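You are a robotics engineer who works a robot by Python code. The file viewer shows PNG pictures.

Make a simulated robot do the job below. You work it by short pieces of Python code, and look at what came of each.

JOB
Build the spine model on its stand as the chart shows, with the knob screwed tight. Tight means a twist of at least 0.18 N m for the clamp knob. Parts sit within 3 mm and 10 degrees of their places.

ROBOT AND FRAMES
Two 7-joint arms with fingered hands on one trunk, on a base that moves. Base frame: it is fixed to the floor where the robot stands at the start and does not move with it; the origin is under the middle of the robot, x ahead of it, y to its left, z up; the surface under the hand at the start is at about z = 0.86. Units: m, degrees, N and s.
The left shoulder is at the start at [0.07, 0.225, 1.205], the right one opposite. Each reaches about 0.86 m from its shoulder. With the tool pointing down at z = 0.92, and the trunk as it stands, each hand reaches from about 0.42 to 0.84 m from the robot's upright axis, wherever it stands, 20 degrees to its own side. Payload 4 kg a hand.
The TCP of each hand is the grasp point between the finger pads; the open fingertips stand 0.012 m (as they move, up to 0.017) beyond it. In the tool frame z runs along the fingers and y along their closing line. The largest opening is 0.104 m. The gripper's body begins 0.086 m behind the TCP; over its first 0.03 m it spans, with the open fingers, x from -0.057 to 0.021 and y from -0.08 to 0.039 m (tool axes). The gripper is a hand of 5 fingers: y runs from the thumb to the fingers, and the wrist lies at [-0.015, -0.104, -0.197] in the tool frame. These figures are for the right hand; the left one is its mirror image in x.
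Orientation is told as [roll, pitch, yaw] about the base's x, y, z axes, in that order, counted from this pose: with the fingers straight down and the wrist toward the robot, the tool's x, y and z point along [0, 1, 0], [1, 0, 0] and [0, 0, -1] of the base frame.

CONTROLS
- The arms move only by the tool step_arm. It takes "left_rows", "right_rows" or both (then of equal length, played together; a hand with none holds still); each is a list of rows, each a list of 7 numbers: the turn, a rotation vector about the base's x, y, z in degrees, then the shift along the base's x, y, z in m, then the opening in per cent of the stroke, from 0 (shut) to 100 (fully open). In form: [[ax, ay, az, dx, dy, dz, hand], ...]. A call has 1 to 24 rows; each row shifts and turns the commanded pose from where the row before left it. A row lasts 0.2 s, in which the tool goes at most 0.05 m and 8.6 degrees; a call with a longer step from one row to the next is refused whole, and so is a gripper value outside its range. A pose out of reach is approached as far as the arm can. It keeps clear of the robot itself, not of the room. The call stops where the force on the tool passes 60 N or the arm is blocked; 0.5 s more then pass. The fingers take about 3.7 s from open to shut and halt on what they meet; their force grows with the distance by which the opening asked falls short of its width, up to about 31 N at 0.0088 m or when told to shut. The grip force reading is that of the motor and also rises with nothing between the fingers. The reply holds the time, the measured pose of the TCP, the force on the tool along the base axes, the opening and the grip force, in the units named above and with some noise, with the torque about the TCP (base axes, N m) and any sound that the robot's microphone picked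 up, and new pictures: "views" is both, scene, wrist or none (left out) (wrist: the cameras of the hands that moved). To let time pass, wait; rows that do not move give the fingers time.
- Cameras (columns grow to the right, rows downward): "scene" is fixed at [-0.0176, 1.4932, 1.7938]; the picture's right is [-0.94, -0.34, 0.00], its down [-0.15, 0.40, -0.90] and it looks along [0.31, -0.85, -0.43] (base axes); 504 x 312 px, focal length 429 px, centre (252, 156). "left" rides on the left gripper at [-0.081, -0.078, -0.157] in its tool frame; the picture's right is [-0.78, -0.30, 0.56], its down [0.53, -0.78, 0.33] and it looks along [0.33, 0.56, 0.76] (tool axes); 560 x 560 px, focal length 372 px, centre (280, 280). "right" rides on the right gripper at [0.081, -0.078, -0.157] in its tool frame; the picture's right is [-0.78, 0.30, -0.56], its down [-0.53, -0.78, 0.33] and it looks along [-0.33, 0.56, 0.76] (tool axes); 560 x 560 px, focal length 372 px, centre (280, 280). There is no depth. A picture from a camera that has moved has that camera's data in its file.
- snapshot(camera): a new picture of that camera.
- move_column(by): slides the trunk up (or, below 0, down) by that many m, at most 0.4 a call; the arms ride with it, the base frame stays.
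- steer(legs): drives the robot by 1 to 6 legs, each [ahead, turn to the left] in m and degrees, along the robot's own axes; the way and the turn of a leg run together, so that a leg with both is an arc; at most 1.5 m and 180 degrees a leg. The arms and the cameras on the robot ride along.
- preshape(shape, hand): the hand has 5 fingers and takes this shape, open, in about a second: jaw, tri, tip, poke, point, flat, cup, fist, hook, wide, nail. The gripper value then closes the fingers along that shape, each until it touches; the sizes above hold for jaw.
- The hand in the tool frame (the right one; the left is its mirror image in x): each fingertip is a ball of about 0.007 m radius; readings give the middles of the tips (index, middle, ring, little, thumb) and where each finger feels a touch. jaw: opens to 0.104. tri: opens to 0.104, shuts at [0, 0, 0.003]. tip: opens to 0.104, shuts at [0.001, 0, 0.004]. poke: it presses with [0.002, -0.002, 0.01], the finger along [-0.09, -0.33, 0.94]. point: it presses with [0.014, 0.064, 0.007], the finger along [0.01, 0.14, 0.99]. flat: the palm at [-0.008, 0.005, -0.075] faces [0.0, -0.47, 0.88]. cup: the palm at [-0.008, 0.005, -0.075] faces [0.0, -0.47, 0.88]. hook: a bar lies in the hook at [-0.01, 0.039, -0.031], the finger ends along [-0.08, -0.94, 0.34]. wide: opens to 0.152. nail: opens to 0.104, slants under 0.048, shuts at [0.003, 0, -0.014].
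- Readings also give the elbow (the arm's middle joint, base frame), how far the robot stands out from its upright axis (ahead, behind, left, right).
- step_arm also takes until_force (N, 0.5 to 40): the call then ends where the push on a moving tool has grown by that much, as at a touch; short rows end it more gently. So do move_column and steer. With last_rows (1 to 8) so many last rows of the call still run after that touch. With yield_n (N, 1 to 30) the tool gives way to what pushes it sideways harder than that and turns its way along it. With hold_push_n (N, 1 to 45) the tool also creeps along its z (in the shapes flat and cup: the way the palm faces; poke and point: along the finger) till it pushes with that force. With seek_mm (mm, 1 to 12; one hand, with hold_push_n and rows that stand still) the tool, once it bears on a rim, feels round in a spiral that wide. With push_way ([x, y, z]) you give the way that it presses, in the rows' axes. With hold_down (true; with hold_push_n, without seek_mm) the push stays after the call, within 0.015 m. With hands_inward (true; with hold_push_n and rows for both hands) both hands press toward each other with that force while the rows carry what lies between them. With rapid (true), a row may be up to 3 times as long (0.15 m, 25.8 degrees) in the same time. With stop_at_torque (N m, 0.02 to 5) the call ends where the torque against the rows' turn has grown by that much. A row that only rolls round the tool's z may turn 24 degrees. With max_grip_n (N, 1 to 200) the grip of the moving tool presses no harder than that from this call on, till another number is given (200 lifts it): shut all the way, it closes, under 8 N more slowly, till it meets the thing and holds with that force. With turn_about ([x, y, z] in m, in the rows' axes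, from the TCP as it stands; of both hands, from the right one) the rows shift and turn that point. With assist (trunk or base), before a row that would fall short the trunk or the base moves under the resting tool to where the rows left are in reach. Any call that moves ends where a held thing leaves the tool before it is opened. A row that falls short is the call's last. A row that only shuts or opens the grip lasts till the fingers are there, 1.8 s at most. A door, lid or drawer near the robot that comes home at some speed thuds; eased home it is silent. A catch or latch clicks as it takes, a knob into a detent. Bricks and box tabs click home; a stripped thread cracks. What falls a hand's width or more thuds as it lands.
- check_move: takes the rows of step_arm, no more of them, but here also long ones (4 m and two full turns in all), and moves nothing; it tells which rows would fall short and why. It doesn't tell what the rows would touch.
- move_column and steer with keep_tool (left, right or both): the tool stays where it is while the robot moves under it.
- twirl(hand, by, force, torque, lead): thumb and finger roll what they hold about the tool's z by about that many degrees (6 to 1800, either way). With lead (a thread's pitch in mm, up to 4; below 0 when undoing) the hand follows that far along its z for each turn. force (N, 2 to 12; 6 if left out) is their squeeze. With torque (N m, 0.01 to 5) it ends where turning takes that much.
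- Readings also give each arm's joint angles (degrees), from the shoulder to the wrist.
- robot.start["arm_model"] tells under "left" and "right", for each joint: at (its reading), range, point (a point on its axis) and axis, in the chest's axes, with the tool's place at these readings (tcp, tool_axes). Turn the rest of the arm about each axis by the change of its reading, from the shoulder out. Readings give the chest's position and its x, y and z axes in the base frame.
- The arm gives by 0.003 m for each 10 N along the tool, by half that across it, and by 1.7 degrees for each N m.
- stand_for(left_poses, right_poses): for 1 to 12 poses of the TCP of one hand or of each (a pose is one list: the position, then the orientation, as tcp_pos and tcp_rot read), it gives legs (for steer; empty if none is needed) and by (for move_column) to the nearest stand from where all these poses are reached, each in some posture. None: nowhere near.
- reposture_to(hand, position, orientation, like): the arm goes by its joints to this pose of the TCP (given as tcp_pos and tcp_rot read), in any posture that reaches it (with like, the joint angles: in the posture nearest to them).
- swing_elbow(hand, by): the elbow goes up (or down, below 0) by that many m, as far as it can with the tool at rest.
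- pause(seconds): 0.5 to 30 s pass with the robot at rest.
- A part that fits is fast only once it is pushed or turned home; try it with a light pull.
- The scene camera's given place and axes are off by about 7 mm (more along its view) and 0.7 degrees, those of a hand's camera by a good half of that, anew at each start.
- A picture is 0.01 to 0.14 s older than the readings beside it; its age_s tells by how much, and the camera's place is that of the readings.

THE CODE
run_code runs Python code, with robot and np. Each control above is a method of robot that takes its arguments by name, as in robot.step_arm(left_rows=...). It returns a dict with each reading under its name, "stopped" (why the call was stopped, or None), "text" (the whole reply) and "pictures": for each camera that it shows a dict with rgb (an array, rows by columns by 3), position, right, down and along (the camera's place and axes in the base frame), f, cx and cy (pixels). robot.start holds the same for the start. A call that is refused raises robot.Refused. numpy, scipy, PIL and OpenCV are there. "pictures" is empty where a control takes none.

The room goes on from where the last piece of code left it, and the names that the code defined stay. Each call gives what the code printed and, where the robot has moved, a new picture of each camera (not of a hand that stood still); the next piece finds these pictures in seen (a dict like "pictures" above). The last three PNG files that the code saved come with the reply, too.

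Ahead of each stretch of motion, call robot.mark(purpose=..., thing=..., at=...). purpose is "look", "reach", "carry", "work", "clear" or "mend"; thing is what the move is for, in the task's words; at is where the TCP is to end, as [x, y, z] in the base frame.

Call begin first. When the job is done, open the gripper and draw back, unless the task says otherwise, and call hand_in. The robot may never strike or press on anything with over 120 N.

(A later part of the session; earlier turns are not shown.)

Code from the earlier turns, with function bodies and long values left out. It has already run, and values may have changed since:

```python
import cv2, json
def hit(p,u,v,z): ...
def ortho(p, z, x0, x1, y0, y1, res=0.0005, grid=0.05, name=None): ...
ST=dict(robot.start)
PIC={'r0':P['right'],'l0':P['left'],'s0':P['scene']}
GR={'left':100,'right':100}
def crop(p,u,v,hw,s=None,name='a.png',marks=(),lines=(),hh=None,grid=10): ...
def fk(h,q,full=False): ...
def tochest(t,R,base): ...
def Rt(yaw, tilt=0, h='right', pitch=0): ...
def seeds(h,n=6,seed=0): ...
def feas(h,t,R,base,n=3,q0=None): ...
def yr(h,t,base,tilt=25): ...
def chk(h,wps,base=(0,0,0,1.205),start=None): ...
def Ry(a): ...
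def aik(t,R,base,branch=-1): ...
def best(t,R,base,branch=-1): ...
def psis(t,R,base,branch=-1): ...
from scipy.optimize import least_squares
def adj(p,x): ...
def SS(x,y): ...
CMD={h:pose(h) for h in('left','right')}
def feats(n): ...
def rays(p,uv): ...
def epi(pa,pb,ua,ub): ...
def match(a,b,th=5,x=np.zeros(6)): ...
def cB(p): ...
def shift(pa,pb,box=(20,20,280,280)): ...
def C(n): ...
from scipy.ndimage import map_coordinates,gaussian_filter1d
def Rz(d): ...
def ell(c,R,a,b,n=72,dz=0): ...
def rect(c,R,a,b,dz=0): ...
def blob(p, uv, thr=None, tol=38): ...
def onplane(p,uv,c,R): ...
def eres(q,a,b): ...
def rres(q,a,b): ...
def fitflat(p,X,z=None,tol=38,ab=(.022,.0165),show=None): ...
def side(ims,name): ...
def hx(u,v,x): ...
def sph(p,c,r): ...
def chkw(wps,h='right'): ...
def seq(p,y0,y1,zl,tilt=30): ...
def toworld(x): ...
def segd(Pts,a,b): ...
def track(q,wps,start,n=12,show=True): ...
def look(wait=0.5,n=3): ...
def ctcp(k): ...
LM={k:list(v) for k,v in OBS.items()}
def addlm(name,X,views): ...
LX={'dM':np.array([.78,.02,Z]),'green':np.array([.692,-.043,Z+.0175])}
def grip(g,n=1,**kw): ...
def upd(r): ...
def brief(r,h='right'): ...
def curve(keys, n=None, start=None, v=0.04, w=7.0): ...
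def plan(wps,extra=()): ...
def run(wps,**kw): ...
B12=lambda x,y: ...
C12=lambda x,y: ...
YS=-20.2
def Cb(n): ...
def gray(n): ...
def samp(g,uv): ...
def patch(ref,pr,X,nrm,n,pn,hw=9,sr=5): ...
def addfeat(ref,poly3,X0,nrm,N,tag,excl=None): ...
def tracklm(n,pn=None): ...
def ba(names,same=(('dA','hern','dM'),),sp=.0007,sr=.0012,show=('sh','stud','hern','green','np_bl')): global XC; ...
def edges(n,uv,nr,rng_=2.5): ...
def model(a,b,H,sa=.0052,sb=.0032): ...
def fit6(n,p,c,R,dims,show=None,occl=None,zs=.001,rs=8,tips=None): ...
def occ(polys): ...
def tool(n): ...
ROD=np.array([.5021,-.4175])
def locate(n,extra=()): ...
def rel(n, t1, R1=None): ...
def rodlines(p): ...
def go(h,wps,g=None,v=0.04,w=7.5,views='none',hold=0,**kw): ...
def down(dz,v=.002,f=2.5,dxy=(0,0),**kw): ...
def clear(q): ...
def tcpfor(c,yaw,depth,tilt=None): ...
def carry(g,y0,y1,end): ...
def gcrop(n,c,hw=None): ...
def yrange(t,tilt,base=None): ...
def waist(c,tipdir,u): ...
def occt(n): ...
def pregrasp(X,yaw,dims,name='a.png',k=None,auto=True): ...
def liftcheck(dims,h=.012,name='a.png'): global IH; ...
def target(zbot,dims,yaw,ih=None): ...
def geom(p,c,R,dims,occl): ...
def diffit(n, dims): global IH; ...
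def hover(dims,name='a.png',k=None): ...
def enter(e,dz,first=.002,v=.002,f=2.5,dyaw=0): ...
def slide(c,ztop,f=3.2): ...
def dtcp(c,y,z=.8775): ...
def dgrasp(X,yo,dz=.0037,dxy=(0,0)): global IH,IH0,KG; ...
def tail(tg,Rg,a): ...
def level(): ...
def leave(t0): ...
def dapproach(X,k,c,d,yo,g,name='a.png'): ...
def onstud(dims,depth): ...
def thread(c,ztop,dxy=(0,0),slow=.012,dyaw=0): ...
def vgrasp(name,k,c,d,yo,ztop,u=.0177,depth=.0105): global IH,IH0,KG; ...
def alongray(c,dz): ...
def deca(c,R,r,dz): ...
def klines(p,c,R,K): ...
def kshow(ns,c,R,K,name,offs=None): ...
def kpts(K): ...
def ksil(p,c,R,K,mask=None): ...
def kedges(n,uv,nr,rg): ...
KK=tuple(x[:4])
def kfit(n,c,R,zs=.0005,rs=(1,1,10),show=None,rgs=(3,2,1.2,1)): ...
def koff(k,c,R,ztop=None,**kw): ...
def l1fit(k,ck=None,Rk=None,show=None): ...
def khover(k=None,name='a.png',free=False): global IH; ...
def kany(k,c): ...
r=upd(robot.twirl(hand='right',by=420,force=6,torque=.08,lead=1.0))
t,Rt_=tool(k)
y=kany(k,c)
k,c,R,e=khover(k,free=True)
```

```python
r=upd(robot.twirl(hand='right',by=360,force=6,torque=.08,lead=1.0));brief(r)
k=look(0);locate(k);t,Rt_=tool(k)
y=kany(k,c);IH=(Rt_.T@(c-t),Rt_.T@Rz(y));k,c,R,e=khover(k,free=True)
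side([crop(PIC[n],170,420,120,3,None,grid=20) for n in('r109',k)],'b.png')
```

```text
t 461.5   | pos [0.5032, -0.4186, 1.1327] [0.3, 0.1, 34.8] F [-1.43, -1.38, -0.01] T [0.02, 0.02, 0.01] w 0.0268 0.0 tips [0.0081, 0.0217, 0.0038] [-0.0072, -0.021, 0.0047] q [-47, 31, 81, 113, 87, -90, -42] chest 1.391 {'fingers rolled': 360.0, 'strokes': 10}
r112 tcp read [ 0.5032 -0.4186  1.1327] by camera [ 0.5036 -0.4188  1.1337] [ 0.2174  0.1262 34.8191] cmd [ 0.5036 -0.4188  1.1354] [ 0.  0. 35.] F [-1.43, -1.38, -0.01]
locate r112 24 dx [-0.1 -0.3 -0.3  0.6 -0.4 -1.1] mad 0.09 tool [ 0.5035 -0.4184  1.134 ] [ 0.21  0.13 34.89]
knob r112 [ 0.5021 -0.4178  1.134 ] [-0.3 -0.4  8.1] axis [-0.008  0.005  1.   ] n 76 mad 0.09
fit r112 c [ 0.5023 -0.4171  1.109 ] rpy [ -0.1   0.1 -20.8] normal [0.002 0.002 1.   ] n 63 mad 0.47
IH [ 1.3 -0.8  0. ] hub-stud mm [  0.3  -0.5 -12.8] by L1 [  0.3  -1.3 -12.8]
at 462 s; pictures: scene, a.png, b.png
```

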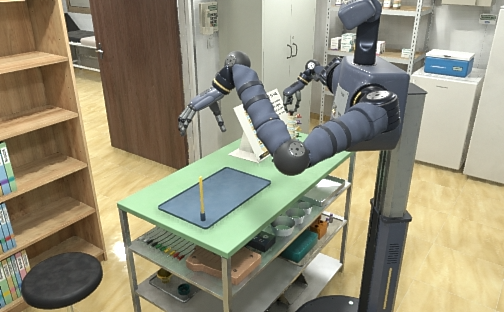

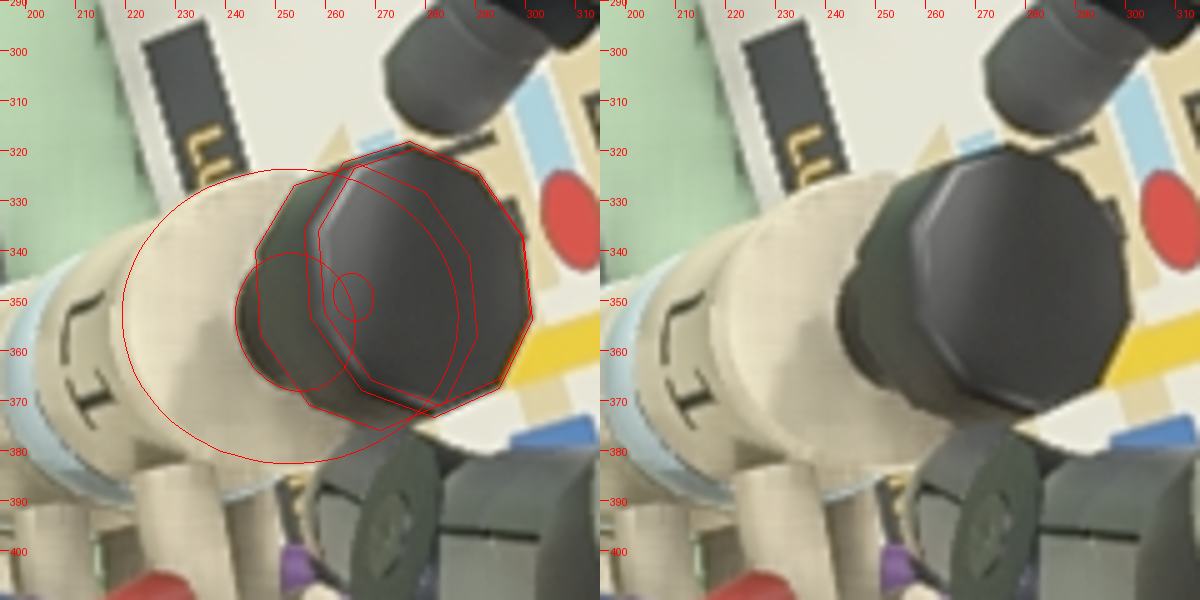

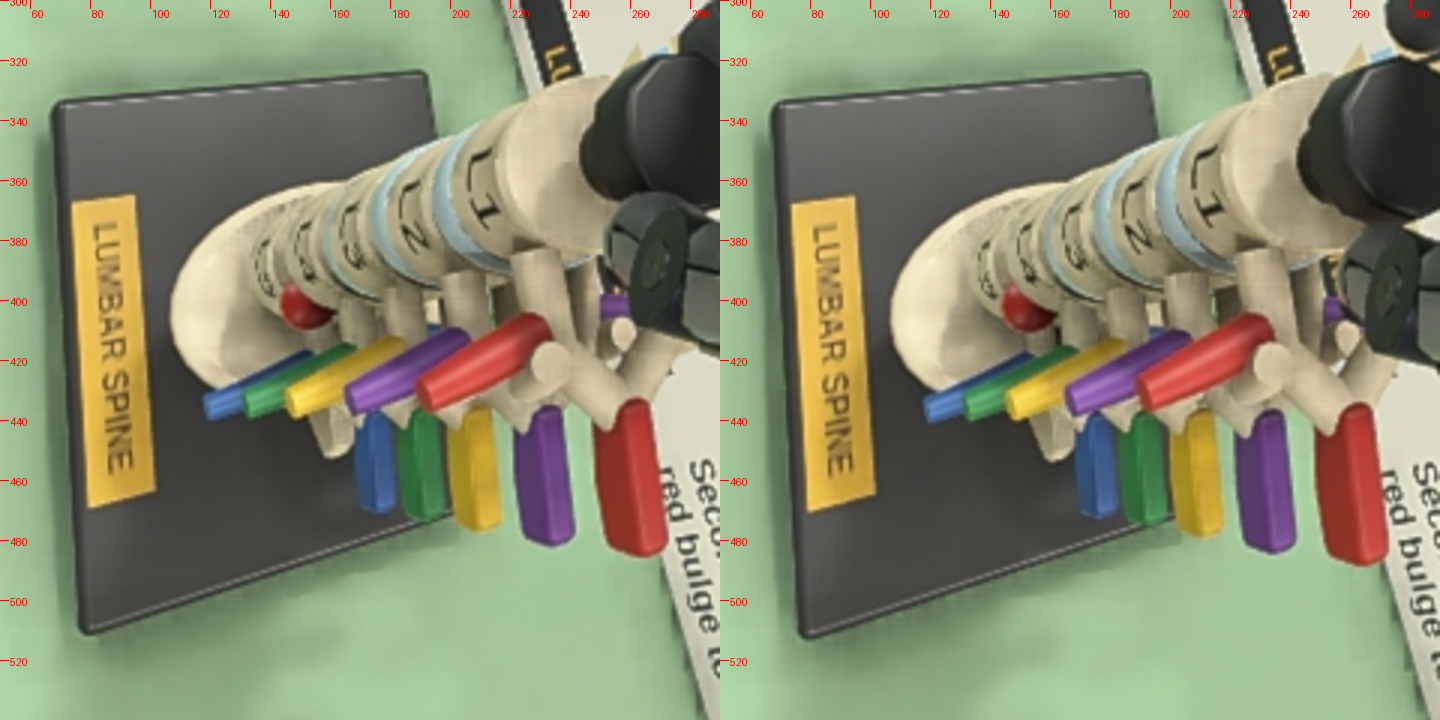

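```python
def track(n0,n1,u,v,hw=9):
    a=cv2.cvtColor(PIC[n0]['rgb'],cv2.COLOR_RGB2GRAY).astype('f');b=cv2.cvtColor(PIC[n1]['rgb'],cv2.COLOR_RGB2GRAY).astype('f')
    T=a[v-hw:v+hw+1,u-hw:u+hw+1];W=np.array([[1,0,u-hw],[0,1,v-hw]],'f')
    _,W=cv2.findTransformECC(T,b,W,cv2.MOTION_TRANSLATION,(3,100,1e-6),None,1);return (W[:,2]-[u-hw,v-hw]).round(2)
for nm,u,v in[('L1',211,362),('L2',186,372),('L3',166,387),('plate',86,400),('redtip',262,478),('purpletip',233,475)]:
    print(nm,[track('r109',n,u,v).tolist() for n in('r110','r111','r112')])
for n in('r108','r109','r110','r111','r112'):
    g_=PIC[n]['rgb'].astype('f').mean(2);row=g_[350:355].mean(0);d=np.gradient(gaussian_filter1d(row,.7));i=238+d[238:248].argmin();a,b,c_=d[i-1:i+2];hub=i+.5*(a-c_)/(a-2*b+c_)
    i=212+d[212:224].argmax();a,b,c_=d[i-1:i+2];rim=i+.5*(a-c_)/(a-2*b+c_);print(n,'hub edge',round(hub,2),'L1 rim',round(rim,2),'diff',round(hub-rim,2))
side([crop(PIC[n],250,350,45,4,None,hh=45) for n in('r109','r110','r111','r112')],'a.png')
```

```text
L1 [[0.45, 1.07], [1.15, 0.79], [1.6, -0.7]]
L2 [[0.27, 1.04], [0.67, 0.84], [1.16, 0.03]]
L3 [[-0.02, 1.04], [0.36, 0.9], [0.63, 0.46]]
plate [[-0.34, 0.87], [-0.29, 0.79], [-0.1, 0.65]]
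redtip [[0.7, 2.13], [1.54, 2.41], [0.31, 2.85]]
purpletip [[0.58, 1.82], [1.38, 2.11], [0.53, 2.39]]
r108 hub edge 242.14 L1 rim 214.1 diff 28.04
r109 hub edge 242.63 L1 rim 214.46 diff 28.17
r110 hub edge 242.26 L1 rim 214.78 diff 27.48
r111 hub edge 241.95 L1 rim 215.74 diff 26.21
r112 hub edge 241.84 L1 rim 216.53 diff 25.31
at 462 s; pictures: a.png
```

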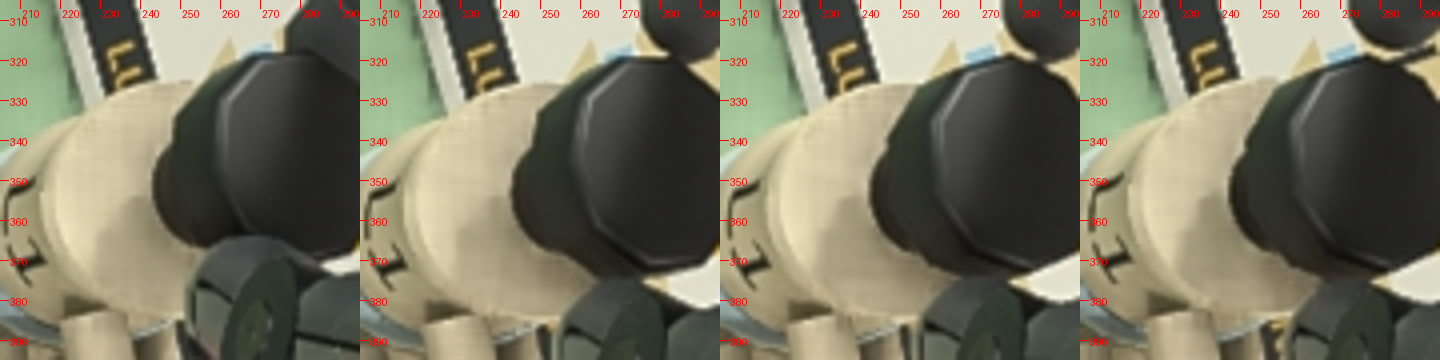

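```python
def kstate():
    global k,c,R,e,IH
    k=look(0);locate(k);t,Rt_=tool(k)
    y=kany(k,c);IH=(Rt_.T@(c-t),Rt_.T@Rz(y));k,c,R,e=khover(k,free=True)
    side([crop(PIC[n],170,420,120,3,None,grid=20) for n in('r109',k)],'b.png')
r=upd(robot.twirl(hand='right',by=180,force=6,torque=.08,lead=1.0));brief(r);print(r['stopped'])
kstate()
```

```text
t 472.6 STOP: the twist at the wrist rose to the torque asked for | pos [0.5038, -0.4182, 1.133] [0.3, 0.1, 34.8] F [0.18, -0.19, 0.43] T [0.03, 0.0, 0.01] w 0.03 0.0 tips [0.0004, 0.0205, 0.0035] [-0.0011, -0.0246, 0.0027] q [-47, 31, 81, 113, 87, -90, -43] chest 1.391 {'fingers rolled': 145.0, 'strokes': 4}
the twist at the wrist rose to the torque asked for
r113 tcp read [ 0.5038 -0.4182  1.133 ] by camera [ 0.5038 -0.4189  1.1331] [ 0.1808  0.1398 34.8141] cmd [ 0.5036 -0.4188  1.1354] [ 0.  0. 35.] F [0.18, -0.19, 0.43]
locate r113 24 dx [-0.4  0.1 -0.2  0.4 -0.8 -0.8] mad 0.13 tool [ 0.5033 -0.4186  1.1329] [ 0.2   0.16 34.88]
knob r113 [ 0.5023 -0.4178  1.1334] [-0.4 -0.3 16.3] axis [-0.006  0.005  1.   ] n 69 mad 0.06
fit r113 c [ 0.5023 -0.4173  1.109 ] rpy [ -0.    0.1 -20.8] normal [ 0.001 -0.     1.   ] n 67 mad 0.31
IH [ 1.3 -0.4 -0.5] hub-stud mm [  0.3  -0.4 -13.4] by L1 [  0.3  -1.  -13.4]
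at 473 s; pictures: scene, right, a.png, b.png
```

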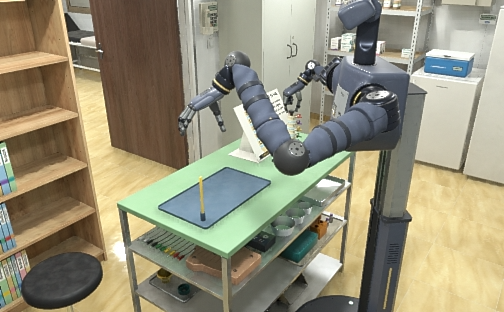

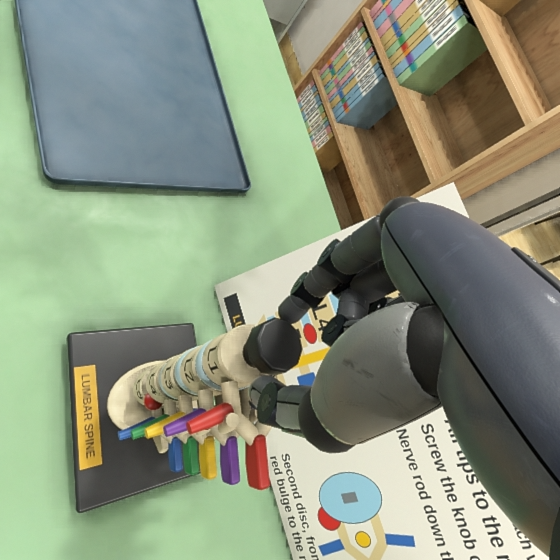

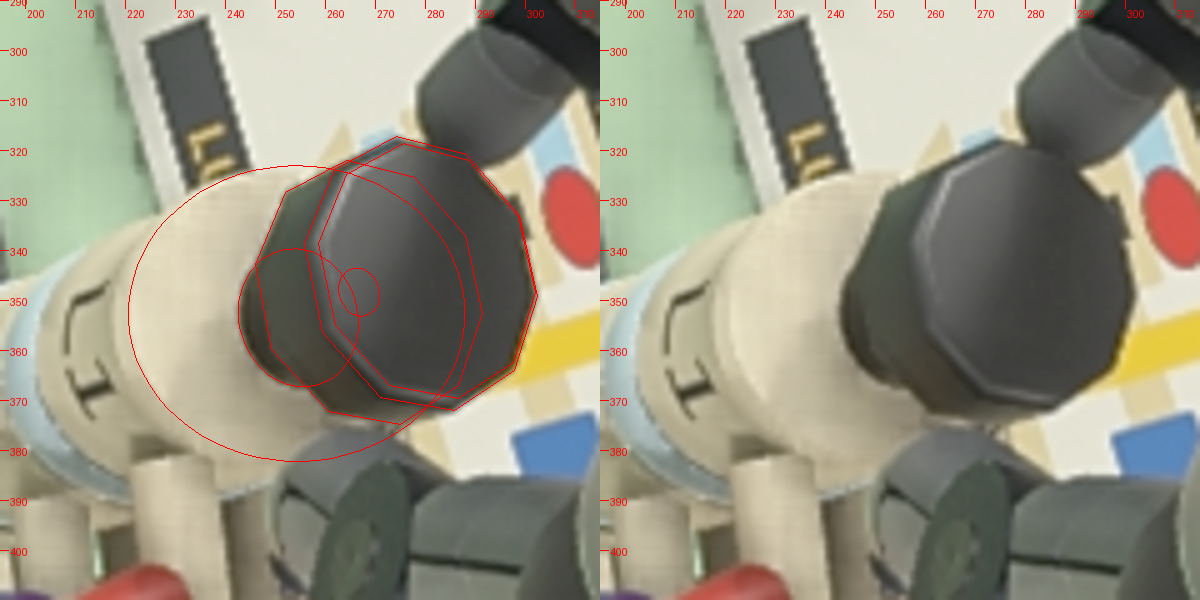

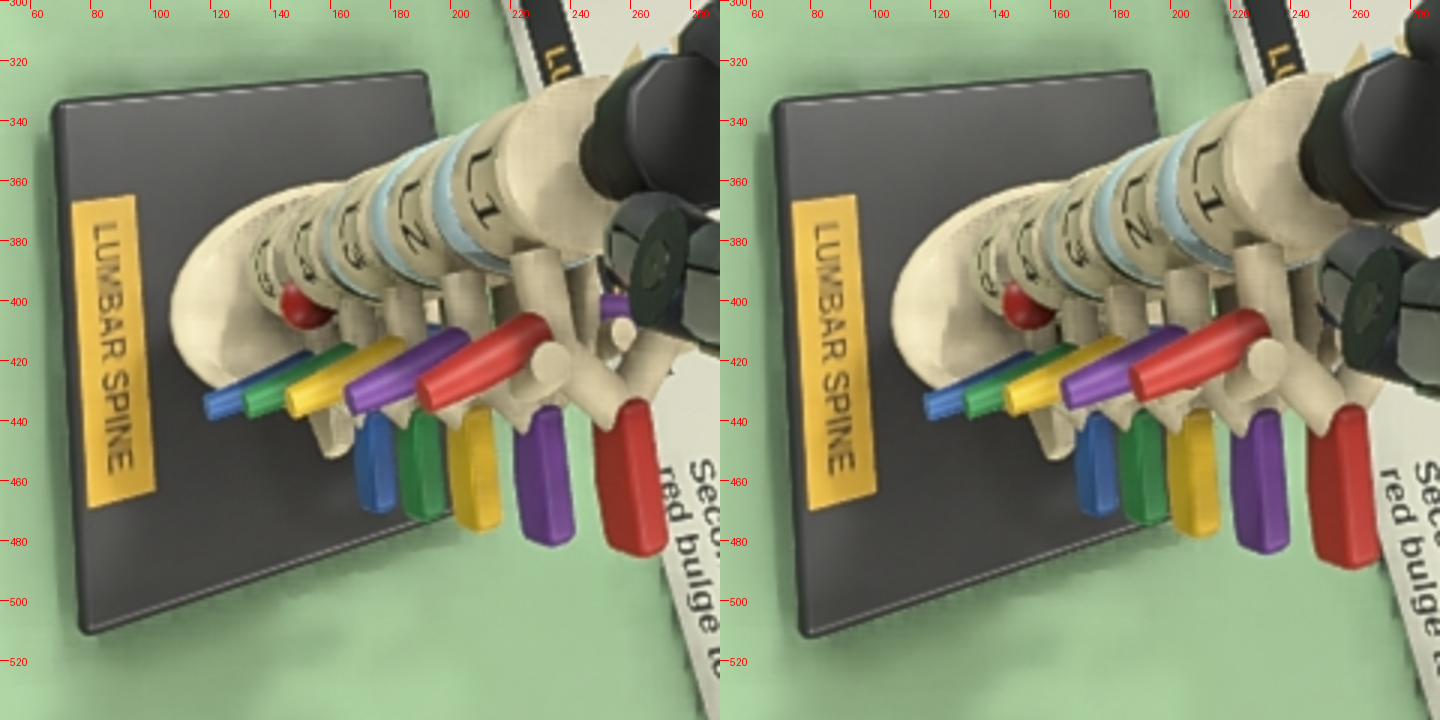

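```python
r=upd(robot.twirl(hand='right',by=40,force=12,torque=.26));brief(r);print(r['stopped'])
kstate()
for nm,u,v in[('L1',211,362),('L2',186,372),('plate top',86,385),('plate bot',90,450),('redtip',262,478)]:print(nm,[track('r109',n,u,v).tolist() for n in('r113',k)])
```

```text
t 527.7 STOP: it turns too hard, or the strokes slip, at about 0.23 N m | pos [0.5035, -0.4186, 1.1338] [0.2, 0.3, 54.9] F [-0.3, 0.8, 0.8] T [0.0, -0.04, 0.0] w 0.0446 0.1 tips [-0.0001, 0.0274, 0.0041] [-0.0001, -0.0301, 0.0032] q [-47, 37, 79, 106, 95, -98, -60] chest 1.391 {'fingers rolled': 29.0, 'strokes': 2}
it turns too hard, or the strokes slip, at about 0.23 N m
r114 tcp read [ 0.5035 -0.4186  1.1338] by camera [ 0.5032 -0.4184  1.1328] [ 0.1582  0.391  55.0101] cmd [ 0.5036 -0.4188  1.1354] [ 0.  0. 35.] F None
locate r114 23 dx [ 0.3 -0.4 -0.5 -1.9  1.5  4.2] mad 0.17 tool [ 0.5033 -0.4187  1.1334] [ 0.19  0.35 54.74]
knob r114 [ 0.5023 -0.4175  1.1329] [-0.4 -0.4 34.4] axis [-0.01   0.001  1.   ] n 88 mad 0.07
fit r114 c [ 0.5016 -0.4175  1.1091] rpy [ -0.    0.1 -22.9] normal [0.001 0.    1.   ] n 67 mad 0.51
IH [1.5 0.4 0.6] hub-stud mm [  0.4  -0.  -14. ] by L1 [  1.1  -0.4 -14. ]
Traceback (most recent call last):
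  File "code138", line 3, in <module>
    for nm,u,v in[('L1',211,362),('L2',186,372),('plate top',86,385),('plate bot',90,450),('redtip',262,478)]:print(nm,[track('r109',n,u,v).tolist() for n in('r113',k)])
                                                                                                                        ~~~~~^^^^^^^^^^^^^^
  File "code136", line 4, in track
    _,W=cv2.findTransformECC(T,b,W,cv2.MOTION_TRANSLATION,(3,100,1e-6),None,1);return (W[:,2]-[u-hw,v-hw]).round(2)
        ~~~~~~~~~~~~~~~~~~~~^^^^^^^^^^^^^^^^^^^^^^^^^^^^^^^^^^^^^^^^^^^^^^^^^^
cv2.error: OpenCV(4.12.0) /io/opencv/modules/video/src/ecc.cpp:589: error: (-7:Iterations do not converge) The algorithm stopped before its convergence. The correlation is going to be minimized. Images may be uncorrelated or non-overlapped in function 'findTransformECC'
at 528 s; pictures: scene, right, a.png, b.png
```

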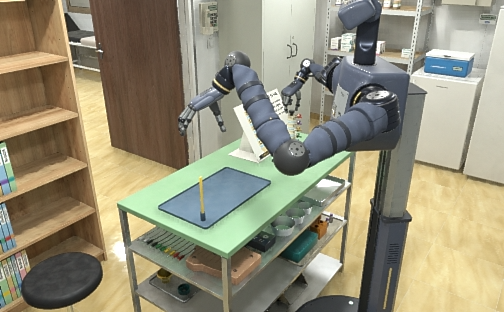

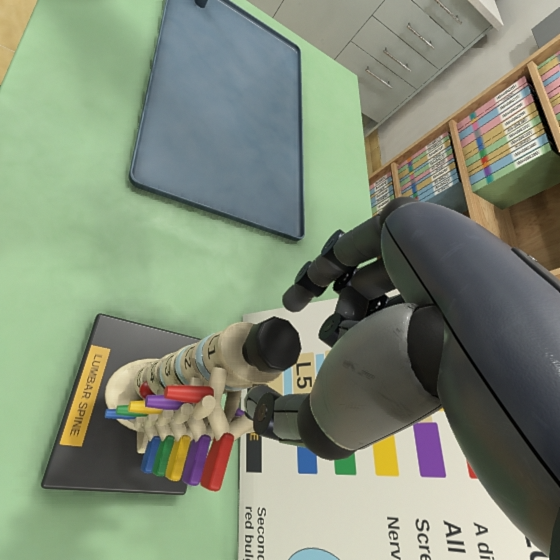

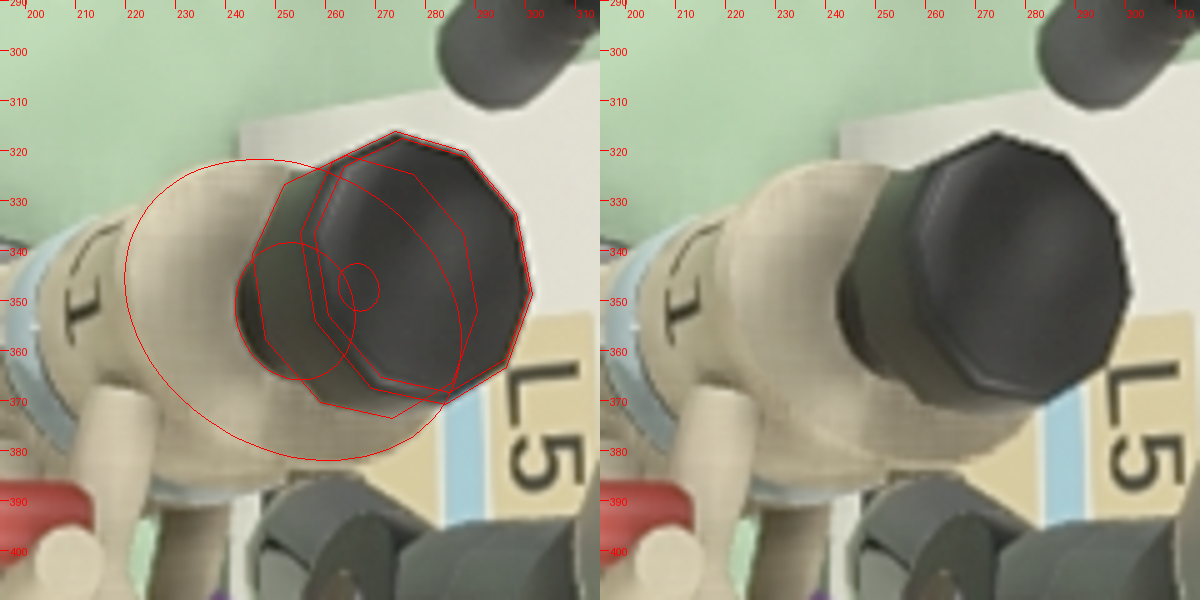

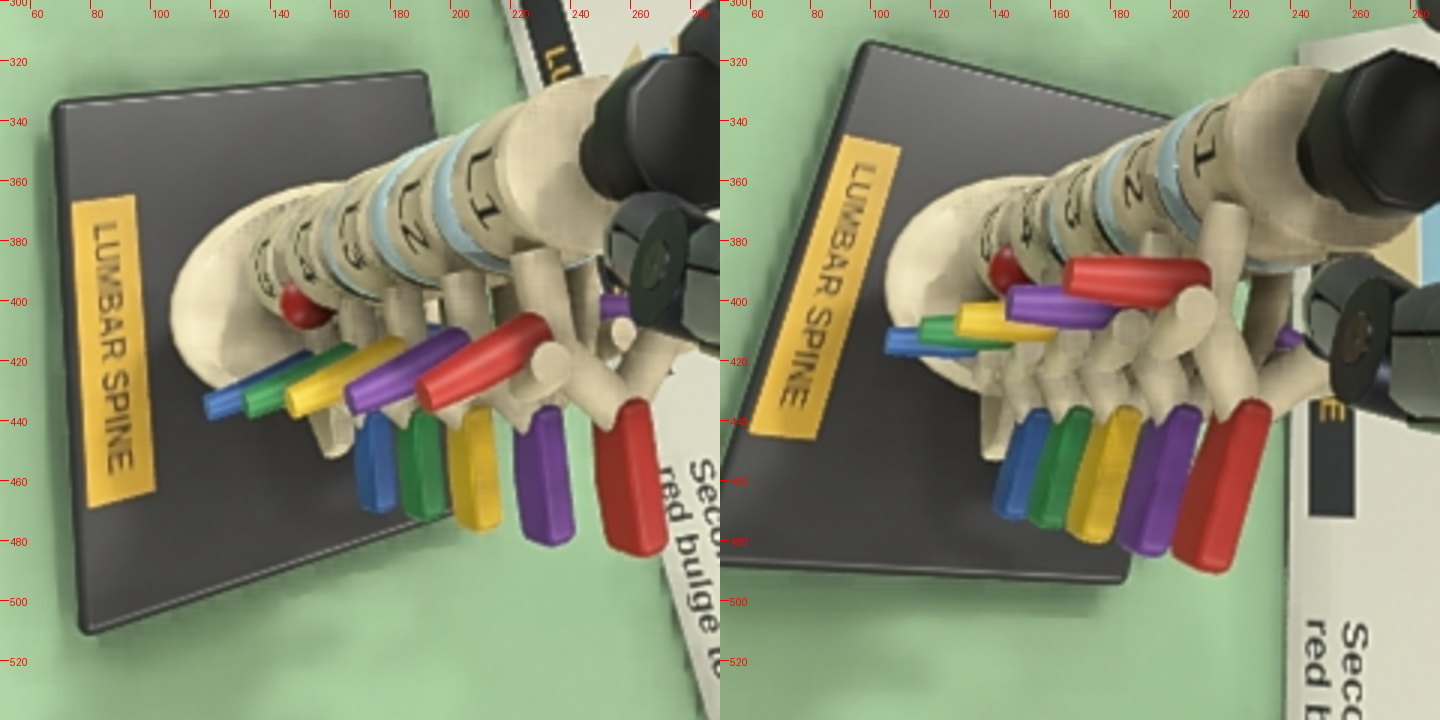

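```python
CMD['right']=(np.array([.5035,-.4187,1.1333]),Rt(54.9,0));GR['right']=42
print(ST['right_shape'])
side([ortho(Cb(n),.88,.40,.60,-.53,-.33,.0003,grid=.02) for n in('r109','r114')],'a.png')
side([ortho(Cb(n),1.0975,.44,.56,-.50,-.38,.0002,grid=.02) for n in('r109','r114')],'b.png')
T=np.array([robot.snapshot(camera='right').get('right_torque') or [0,0,0] for i in range(6)]);print(T)
```

```text
tip
[[0 0 0]
 [0 0 0]
 [0 0 0]
 [0 0 0]
 [0 0 0]
 [0 0 0]]
at 528 s; pictures: a.png, b.png
```

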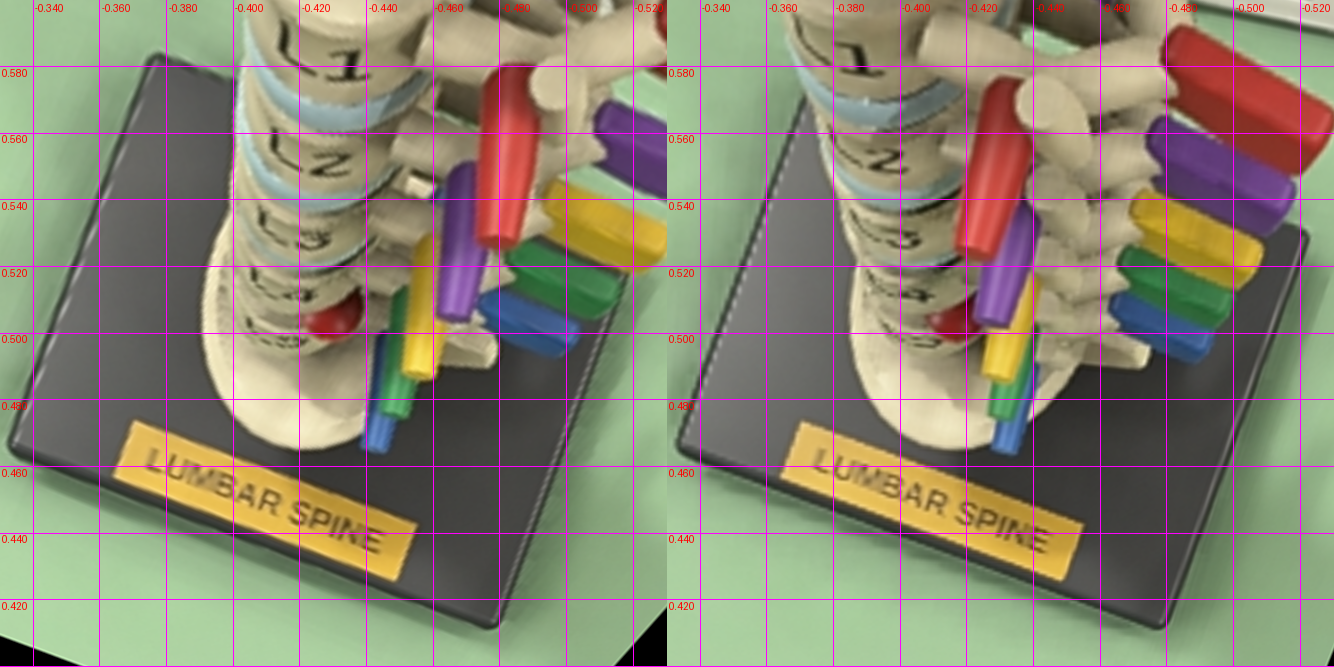

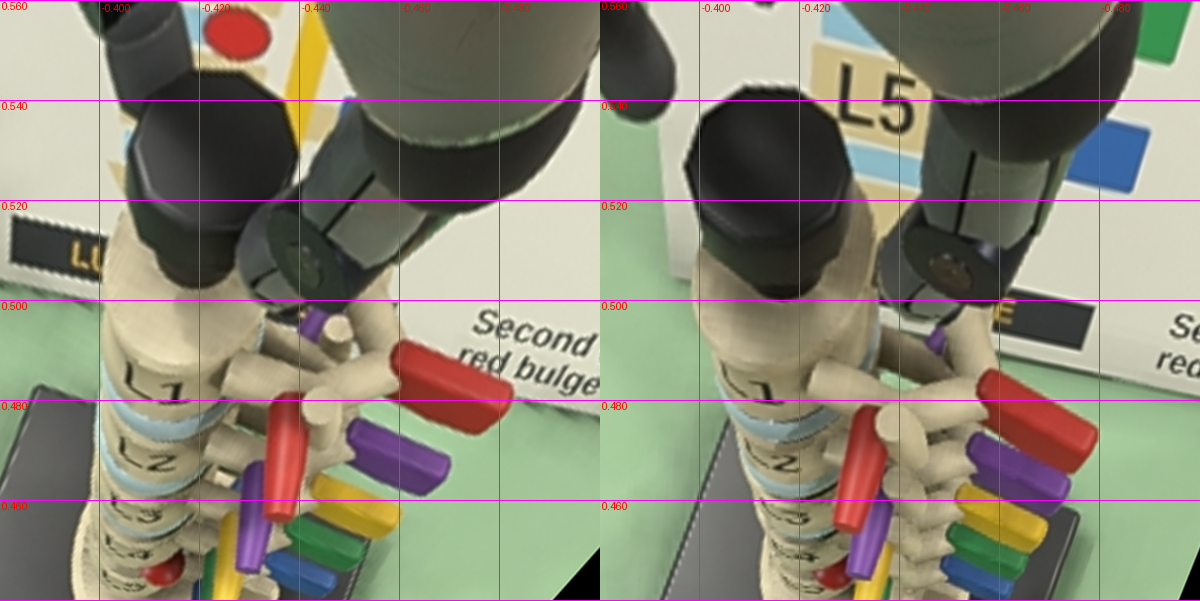

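```python
def tq(n=4):
    T=[];F=[]
    for i in range(n):r=upd(robot.pause(seconds=.5));T.append(r['right_torque']);F.append(r['right_mean force'])
    print('T',np.mean(T,0),'Tz',np.array(T)[:,2],'F',np.mean(F,0));return np.mean(T,0)
robot.mark(purpose='work',thing='clamp knob',at=[.5035,-.4187,1.1333])
r=grip(0,2,max_grip_n=200)
ax=(np.r_[c[:2],0]-np.r_[tool('r114')[0][:2],0]).tolist()
r=upd(robot.step_arm(right_rows=[[0,0,-2.,0,0,0,0]]*14,views='none',stop_at_torque=.26,turn_about=ax));brief(r)
T=tq(3);kstate()
```

```text
t 529.8   | pos [0.5037, -0.4186, 1.1338] [0.1, 0.2, 54.8] F [0.29, -0.13, 0.17] T [0.06, 0.02, -0.02] w 0.0204 27.9 tips [-0.0004, 0.0177, 0.005] [0.0003, -0.0176, 0.0027] q [-47, 36, 79, 106, 95, -98, -60] chest 1.391 {'right_touch': [[0.0013, 0.0127, 0.0037], None, None, None, [0.0003, -0.0132, 0.0028]]}
t 533.7 STOP: stopped in row 12 (right hand): the torque grew by the amount asked; the commanded pose is now the measured on | pos [0.503, -0.4204, 1.1334] [0.3, -0.1, 33.3] F [-0.6, -1.5, 1.6] T [0.03, 0.02, 0.23] w 0.0185 30.8 tips [0.0007, 0.0173, 0.0038] [-0.0025, -0.0166, 0.0015] q [-47, 30, 81, 114, 86, -90, -42] chest 1.391 {'right_touch': [[0.0012, 0.0135, 0.0035], None, None, None, [-0.0003, -0.0128, 0.0026]], 'stopped in row 12 (right hand)': 'the torque grew by the amount asked; the commanded pose is now the measured one'}
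T [ 0.0233 -0.0167  0.3167] Tz [0.31 0.3  0.34] F [ 0.1433 -1.5633  0.8133]
r115 tcp read [ 0.5031 -0.4203  1.1334] by camera [ 0.5029 -0.4188  1.1345] [ 0.2756 -0.0777 33.5432] cmd [ 0.5035 -0.4187  1.1333] [ 0.   0.  54.9] F [0.12, -1.93, 0.98]
locate r115 24 dx [-0.1  0.8  0.5 -0.4 -0.2 -0.2] mad 0.09 tool [ 0.5028 -0.4195  1.1338] [ 0.27 -0.05 33.54]
knob r115 [ 0.5023 -0.4178  1.133 ] [-0.5 -0.2 21.9] axis [-0.006  0.006  1.   ] n 50 mad 0.07
fit r115 c [ 0.5022 -0.4171  1.109 ] rpy [  0.    0.2 -21.3] normal [ 0.003 -0.002  1.   ] n 60 mad 0.37
IH [1.7 0.5 0.8] hub-stud mm [  0.3  -0.5 -13.8] by L1 [  0.4  -1.3 -13.8]
at 535 s; pictures: scene, right, a.png, b.png
```

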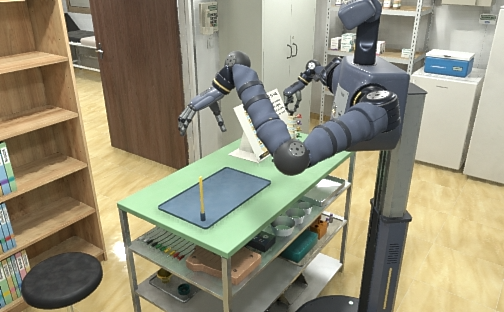

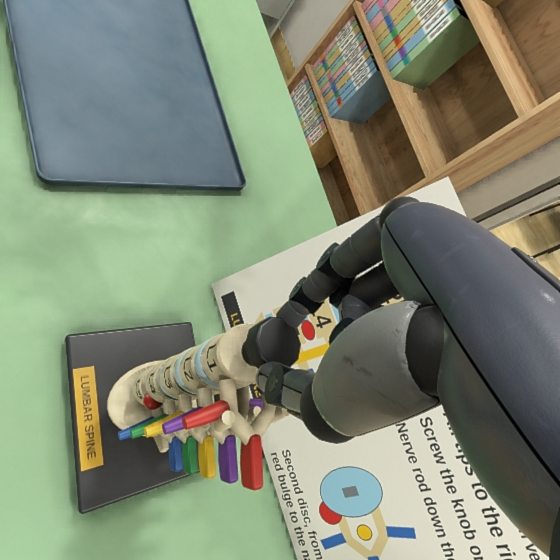

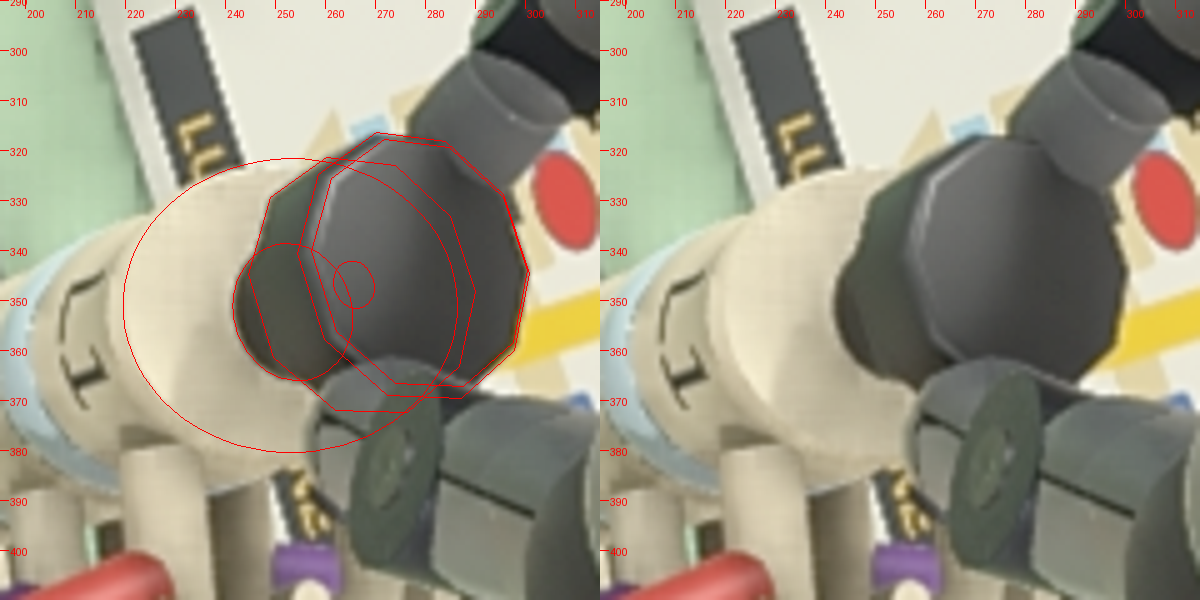

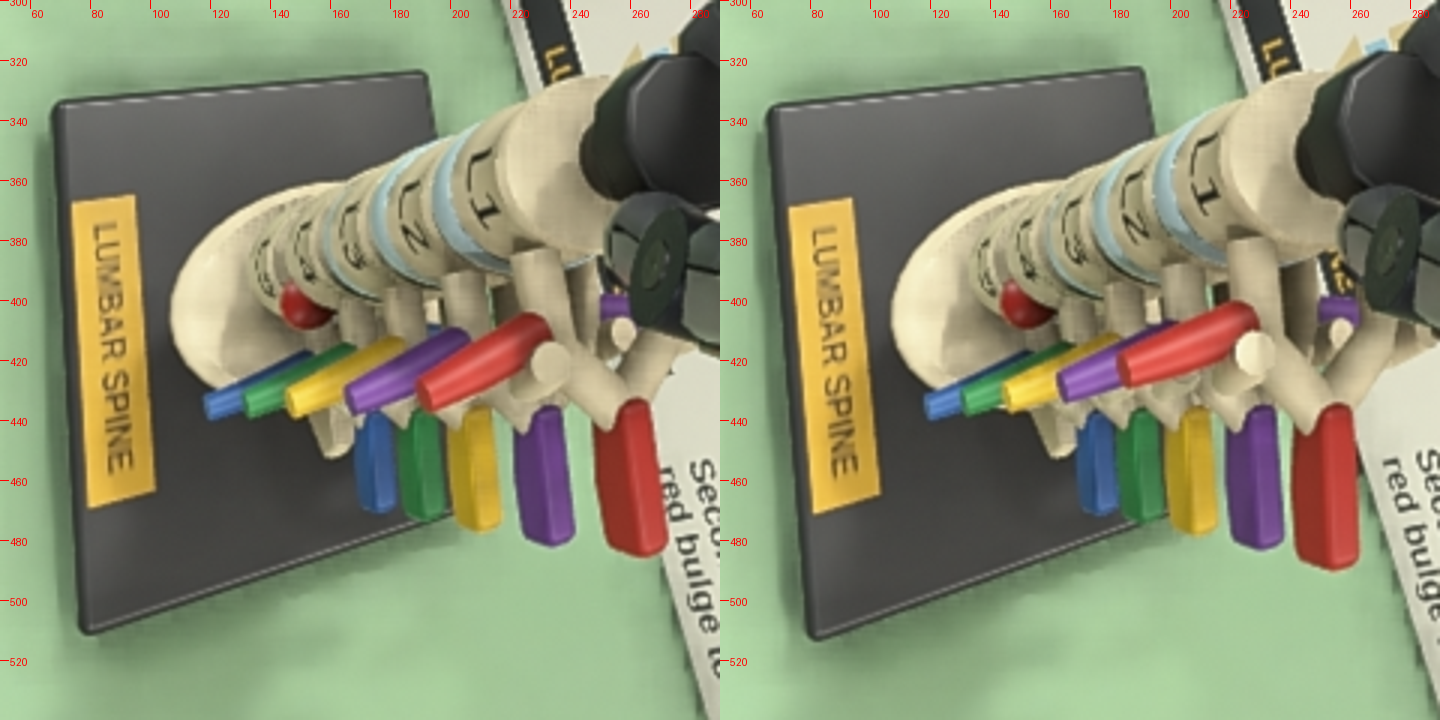

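```python
def blob(n,col,box):
    im=PIC[n]['rgb'].astype('f');im=cv2.resize(im,None,fx=4,fy=4,interpolation=cv2.INTER_CUBIC);r,g,b=im[...,0],im[...,1],im[...,2]
    m={'red':(r>1.7*g)&(r>1.7*b)&(r>70),'purple':(b>1.35*g)&(r>1.15*g),'yellow':(r>2.2*b)&(g>1.8*b)&(r>90),'green':(g>1.4*r)&(g>1.25*b),'blue':(b>1.6*r)&(b>1.2*g)}[col]
    M=np.zeros_like(m);M[box[1]*4:box[3]*4,box[0]*4:box[2]*4]=1;nn,lab,st,cen=cv2.connectedComponentsWithStats((m&M).astype('uint8'));i=1+st[1:,4].argmax();return (cen[i]+.5)/4
for col,z in(('red',1.096),('purple',1.062),('yellow',1.028),('green',.994),('blue',.960)):
    o=[]
    for n in('r109','r112','r113','r115'):
        X=hit(Cb(n),*blob(n,col,(160,440,290,500)),z);v=X[:2]-ROD;o.append((round(np.degrees(np.arctan2(v[1],v[0]))-(YS-90),1),round(np.hypot(*v)*1000,1)))
    print(col,np.array(o).tolist())
side([ortho(Cb(n),1.102,.44,.56,-.50,-.38,.0002,grid=.02) for n in('r109','r115')],'b.png')
CAN=np.r_[ROD,0]+Rz(YS-92)@[.0285,0,0];print(CAN)
print('yaw           ',' '.join('%3d'%y for y in range(-180,180,15)))
for tilt in(0,29,45,60):
    print('tilt',tilt)
    for z in(1.04,1.09):print('hold %.2f     '%z,yrange([.6728,.2269,z],tilt))
    for z in(1.125,1.2,1.3):print('can  %.2f     '%z,yrange(np.r_[CAN[:2],z],tilt))
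```

```text
red [[-0.2, 57.1], [-1.2, 57.0], [-3.7, 57.1], [-8.0, 57.3]]
purple [[-0.7, 57.6], [-1.2, 57.5], [-3.0, 57.4], [-5.2, 57.5]]
yellow [[-1.3, 57.2], [-1.6, 57.1], [-2.8, 57.1], [-4.4, 57.4]]
green [[-0.8, 57.5], [-1.0, 57.5], [-1.6, 57.5], [-3.2, 57.6]]
blue [[-0.9, 57.6], [-1.2, 57.5], [-1.7, 57.5], [-2.6, 57.8]]
[ 0.4913 -0.4439  0.    ]
yaw            -180 -165 -150 -135 -120 -105 -90 -75 -60 -45 -30 -15   0  15  30  45  60  75  90 105 120 135 150 165
tilt 0
hold 1.04       -9  -9  -9  -9  -9  -9  -9  13  18  23  28  33  38  44  50  53  55  55  53  49  44  37  21  -9
hold 1.09       -9  -9  -9  -9  -9  -9   8  14  19  23  28  32  36  42  49  51  54  56  55  51  47  39  29  -9
can  1.12       21  20  25  28  22  17  12   9   8   9  12  16  21  24  22  19  18  18  22  26  27  27  27  23
can  1.20       15  14  21  26  20  15  11   8   7   8  10  15  20  26  21  17  12  14  19  22  21  22  21  18
can  1.30        7   9  17  23  24  19  14  12  11  12  14  18  23  27  23  20  17  15  16  14  12  12  14  10
tilt 29
hold 1.04       -9  -9  -9  -9  -9   0   1   5  11  18  27  39  46  49  55  60  56  48  34  -9  -9  -9  -9  -9
hold 1.09       -9  -9  -9  -9  -9   0   0   2   8  15  25  37  42  44  50  58  58  51  42  -9  -9  -9  -9  -9
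can  1.12       29  26  18  11   5   2   2   5  11  18  25  31  29  29  28  27  25  21  20  20  22  27  29  29
can  1.20       25  23  15   7   2  -1  -1   2   7  14  23  26  25  24  22  20  20  16  15  14  17  22  22  22
can  1.30       22  24  16   9   4   1   1   4   9  16  24  21  18  15  15  18  12   8   6   6   8  11  12  12
tilt 45
hold 1.04       -9  -9  -9  -9  -9   1  11  15  18  27  37  43  45  50  59  58  50  30  -9  -9  -9  -9  -9  -9
hold 1.09       -9  -9  -9  -9  -9   4  11  15  15  23  32  38  39  45  53  61  53  41  -9  -9  -9  -9  -9  -9
can  1.12       29  23  14   7   2   0   2   8  16  25  32  31  32  32  24  18  14  11  10  13  17  24  27  28
can  1.20       21  18   9   1  -5  -6  -4   2  11  20  28  23  22  24  21  15  10   7   6   8  13  20  20  24
can  1.30       25  17   8   0  -6  -7  -5   1  10  19  21  17  13  13  16   8   3  -1  -2   1   6  12  15  22
tilt 60
hold 1.04       -9  -9  -9  -9  -9  -9   8  14  21  29  37  44  47  55  59  51  37  -9  -9  -9  -9  -9  -9  -9
hold 1.09       -9  -9  -9  -9  -9   1   8  13  21  31  39  38  41  48  59  54  46  -9  -9  -9  -9  -9  -9  -9
can  1.12       21  23  15   7   3   3   6  13  22  31  33  29  29  22  14   6   0  -3  -1   4   7  11  16  19
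can  1.20       20  17   7  -1  -6  -7  -2   5  15  26  29  25  27  20  12   4  -2  -4  -3   2   8  16  18  21
can  1.30       25  14   3  -6  -9  -9  -7   1  11  22  25  20  16  17   8   0  -7  -9  -9  -5   2  11  16  25
at 535 s; pictures: b.png
```

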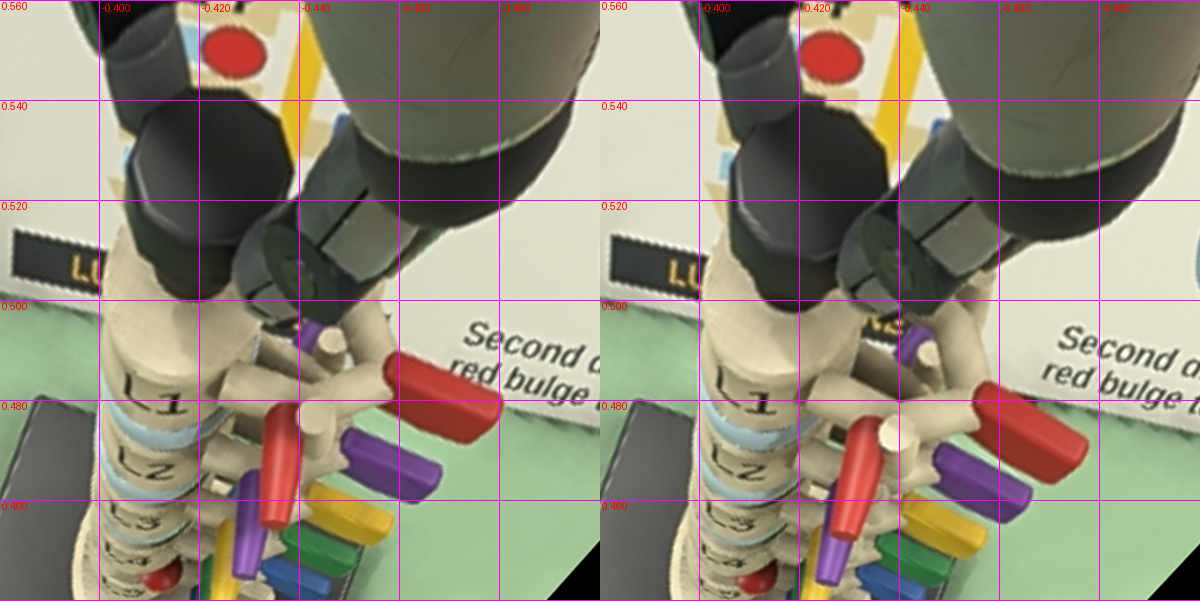

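```python
robot.mark(purpose='clear',thing='clamp knob',at=[.51,-.41,1.17])
r=grip(36);CMD['right']=(np.array([.5029,-.4197,1.1336]),Rt(33.3,0))
k=look();locate(k)
for col,z in(('red',1.096),('purple',1.062),('yellow',1.028),('green',.994),('blue',.960)):
    o=[]
    for n in('r109','r115',k):
        X=hit(Cb(n),*blob(n,col,(160,440,290,500)),z);v=X[:2]-ROD;o.append((round(np.degrees(np.arctan2(v[1],v[0]))-(YS-90),1),round(np.hypot(*v)*1000,1)))
    print(col,np.array(o).tolist())
def reg(n0,n1,z,x0,x1,y0,y1,res=.0004):
    a,b=[np.array(ortho(Cb(n),z,x0,x1,y0,y1,res,grid=0).convert('L')).astype('f') for n in(n0,n1)];W=np.eye(2,3,dtype='f')
    cc,W=cv2.findTransformECC(a,b,W,cv2.MOTION_EUCLIDEAN,(3,200,1e-7),None,3);m=np.array([a.shape[1]/2,a.shape[0]/2]);d=W[:,:2]@m+W[:,2]-m
    return round(cc,3),round(-np.degrees(np.arctan2(W[1,0],W[0,0])),2),(-d[::-1]*res*1000).round(1)
for n in('r113','r114','r115',k):print(n,reg('r109',n,.88,.40,.462,-.51,-.32))
side([ortho(Cb(n),.88,.40,.60,-.53,-.33,.0003,grid=.02) for n in('r109',k)],'a.png')
print({a:np.round(LX[a],3).tolist() for a in LX if any(q[0]==k for q in LM[a])})
```

```text
t 536.7   | pos [0.5029, -0.4199, 1.1331] [0.3, 0.0, 32.9] F [0.19, -0.44, 0.46] T [-0.01, 0.01, 0.01] w 0.0393 0.1 tips [-0.0005, 0.0261, 0.0049] [0.0002, -0.0283, 0.0029] q [-47, 30, 81, 114, 86, -90, -41] chest 1.391 {}
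r116 tcp read [ 0.5029 -0.4199  1.1332] by camera [ 0.5025 -0.4186  1.1341] [ 0.2987 -0.09   32.9263] cmd [ 0.5029 -0.4197  1.1336] [ 0.   0.  33.3] F [-0.09, -0.01, -0.16]
locate r116 24 dx [ 0.2  0.7  0.5  0.2 -0.4 -1.4] mad 0.1 tool [ 0.5026 -0.4193  1.1336] [ 0.28 -0.06 33.  ]
red [[-0.2, 57.1], [-8.0, 57.3], [-7.8, 57.4]]
purple [[-0.7, 57.6], [-5.2, 57.5], [-5.0, 57.6]]
yellow [[-1.3, 57.2], [-4.4, 57.4], [-4.3, 57.4]]
green [[-0.8, 57.5], [-3.2, 57.6], [-3.1, 57.6]]
blue [[-0.9, 57.6], [-2.6, 57.8], [-2.5, 57.8]]
r113 (0.996, np.float32(-0.2), array([0.1, 0.1]))
r114 (0.864, np.float32(-0.08), array([-0. , -0.1]))
r115 (0.987, np.float32(-0.84), array([0.2, 0.3]))
r116 (0.985, np.float32(-0.93), array([0.2, 0.3]))
{'cr1_11': [0.642, -0.366, 0.875], 'cr1_16': [0.602, -0.629, 0.91], 'cr1_36': [0.625, -0.662, 0.962], 'cr1_37': [0.612, -0.659, 0.939], 'cr1_38': [0.626, -0.622, 0.947], 'cr1_44': [0.638, -0.628, 0.971], 'nr0_0': [0.428, -0.447, 0.881], 'nr0_1': [0.457, -0.366, 0.88], 'nr0_2': [0.472, -0.371, 0.881], 'nr0_3': [0.442, -0.453, 0.881], 'nr0_4': [0.458, -0.381, 0.881], 'nr0_5': [0.452, -0.404, 0.881], 'nr0_6': [0.447, -0.419, 0.881], 'nr12_1': [0.471, -0.372, 0.88], 'nr12_2': [0.441, -0.432, 0.88], 'sr32_0': [0.584, -0.376, 0.88], 'nr32_0': [0.458, -0.366, 0.88], 'nr32_1': [0.472, -0.371, 0.88], 'nr32_2': [0.442, -0.453, 0.88], 'nr32_4': [0.458, -0.383, 0.88], 'nr32_5': [0.443, -0.427, 0.88], 'nr32_6': [0.432, -0.446, 0.88]}
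at 537 s; pictures: scene, right, a.png
```

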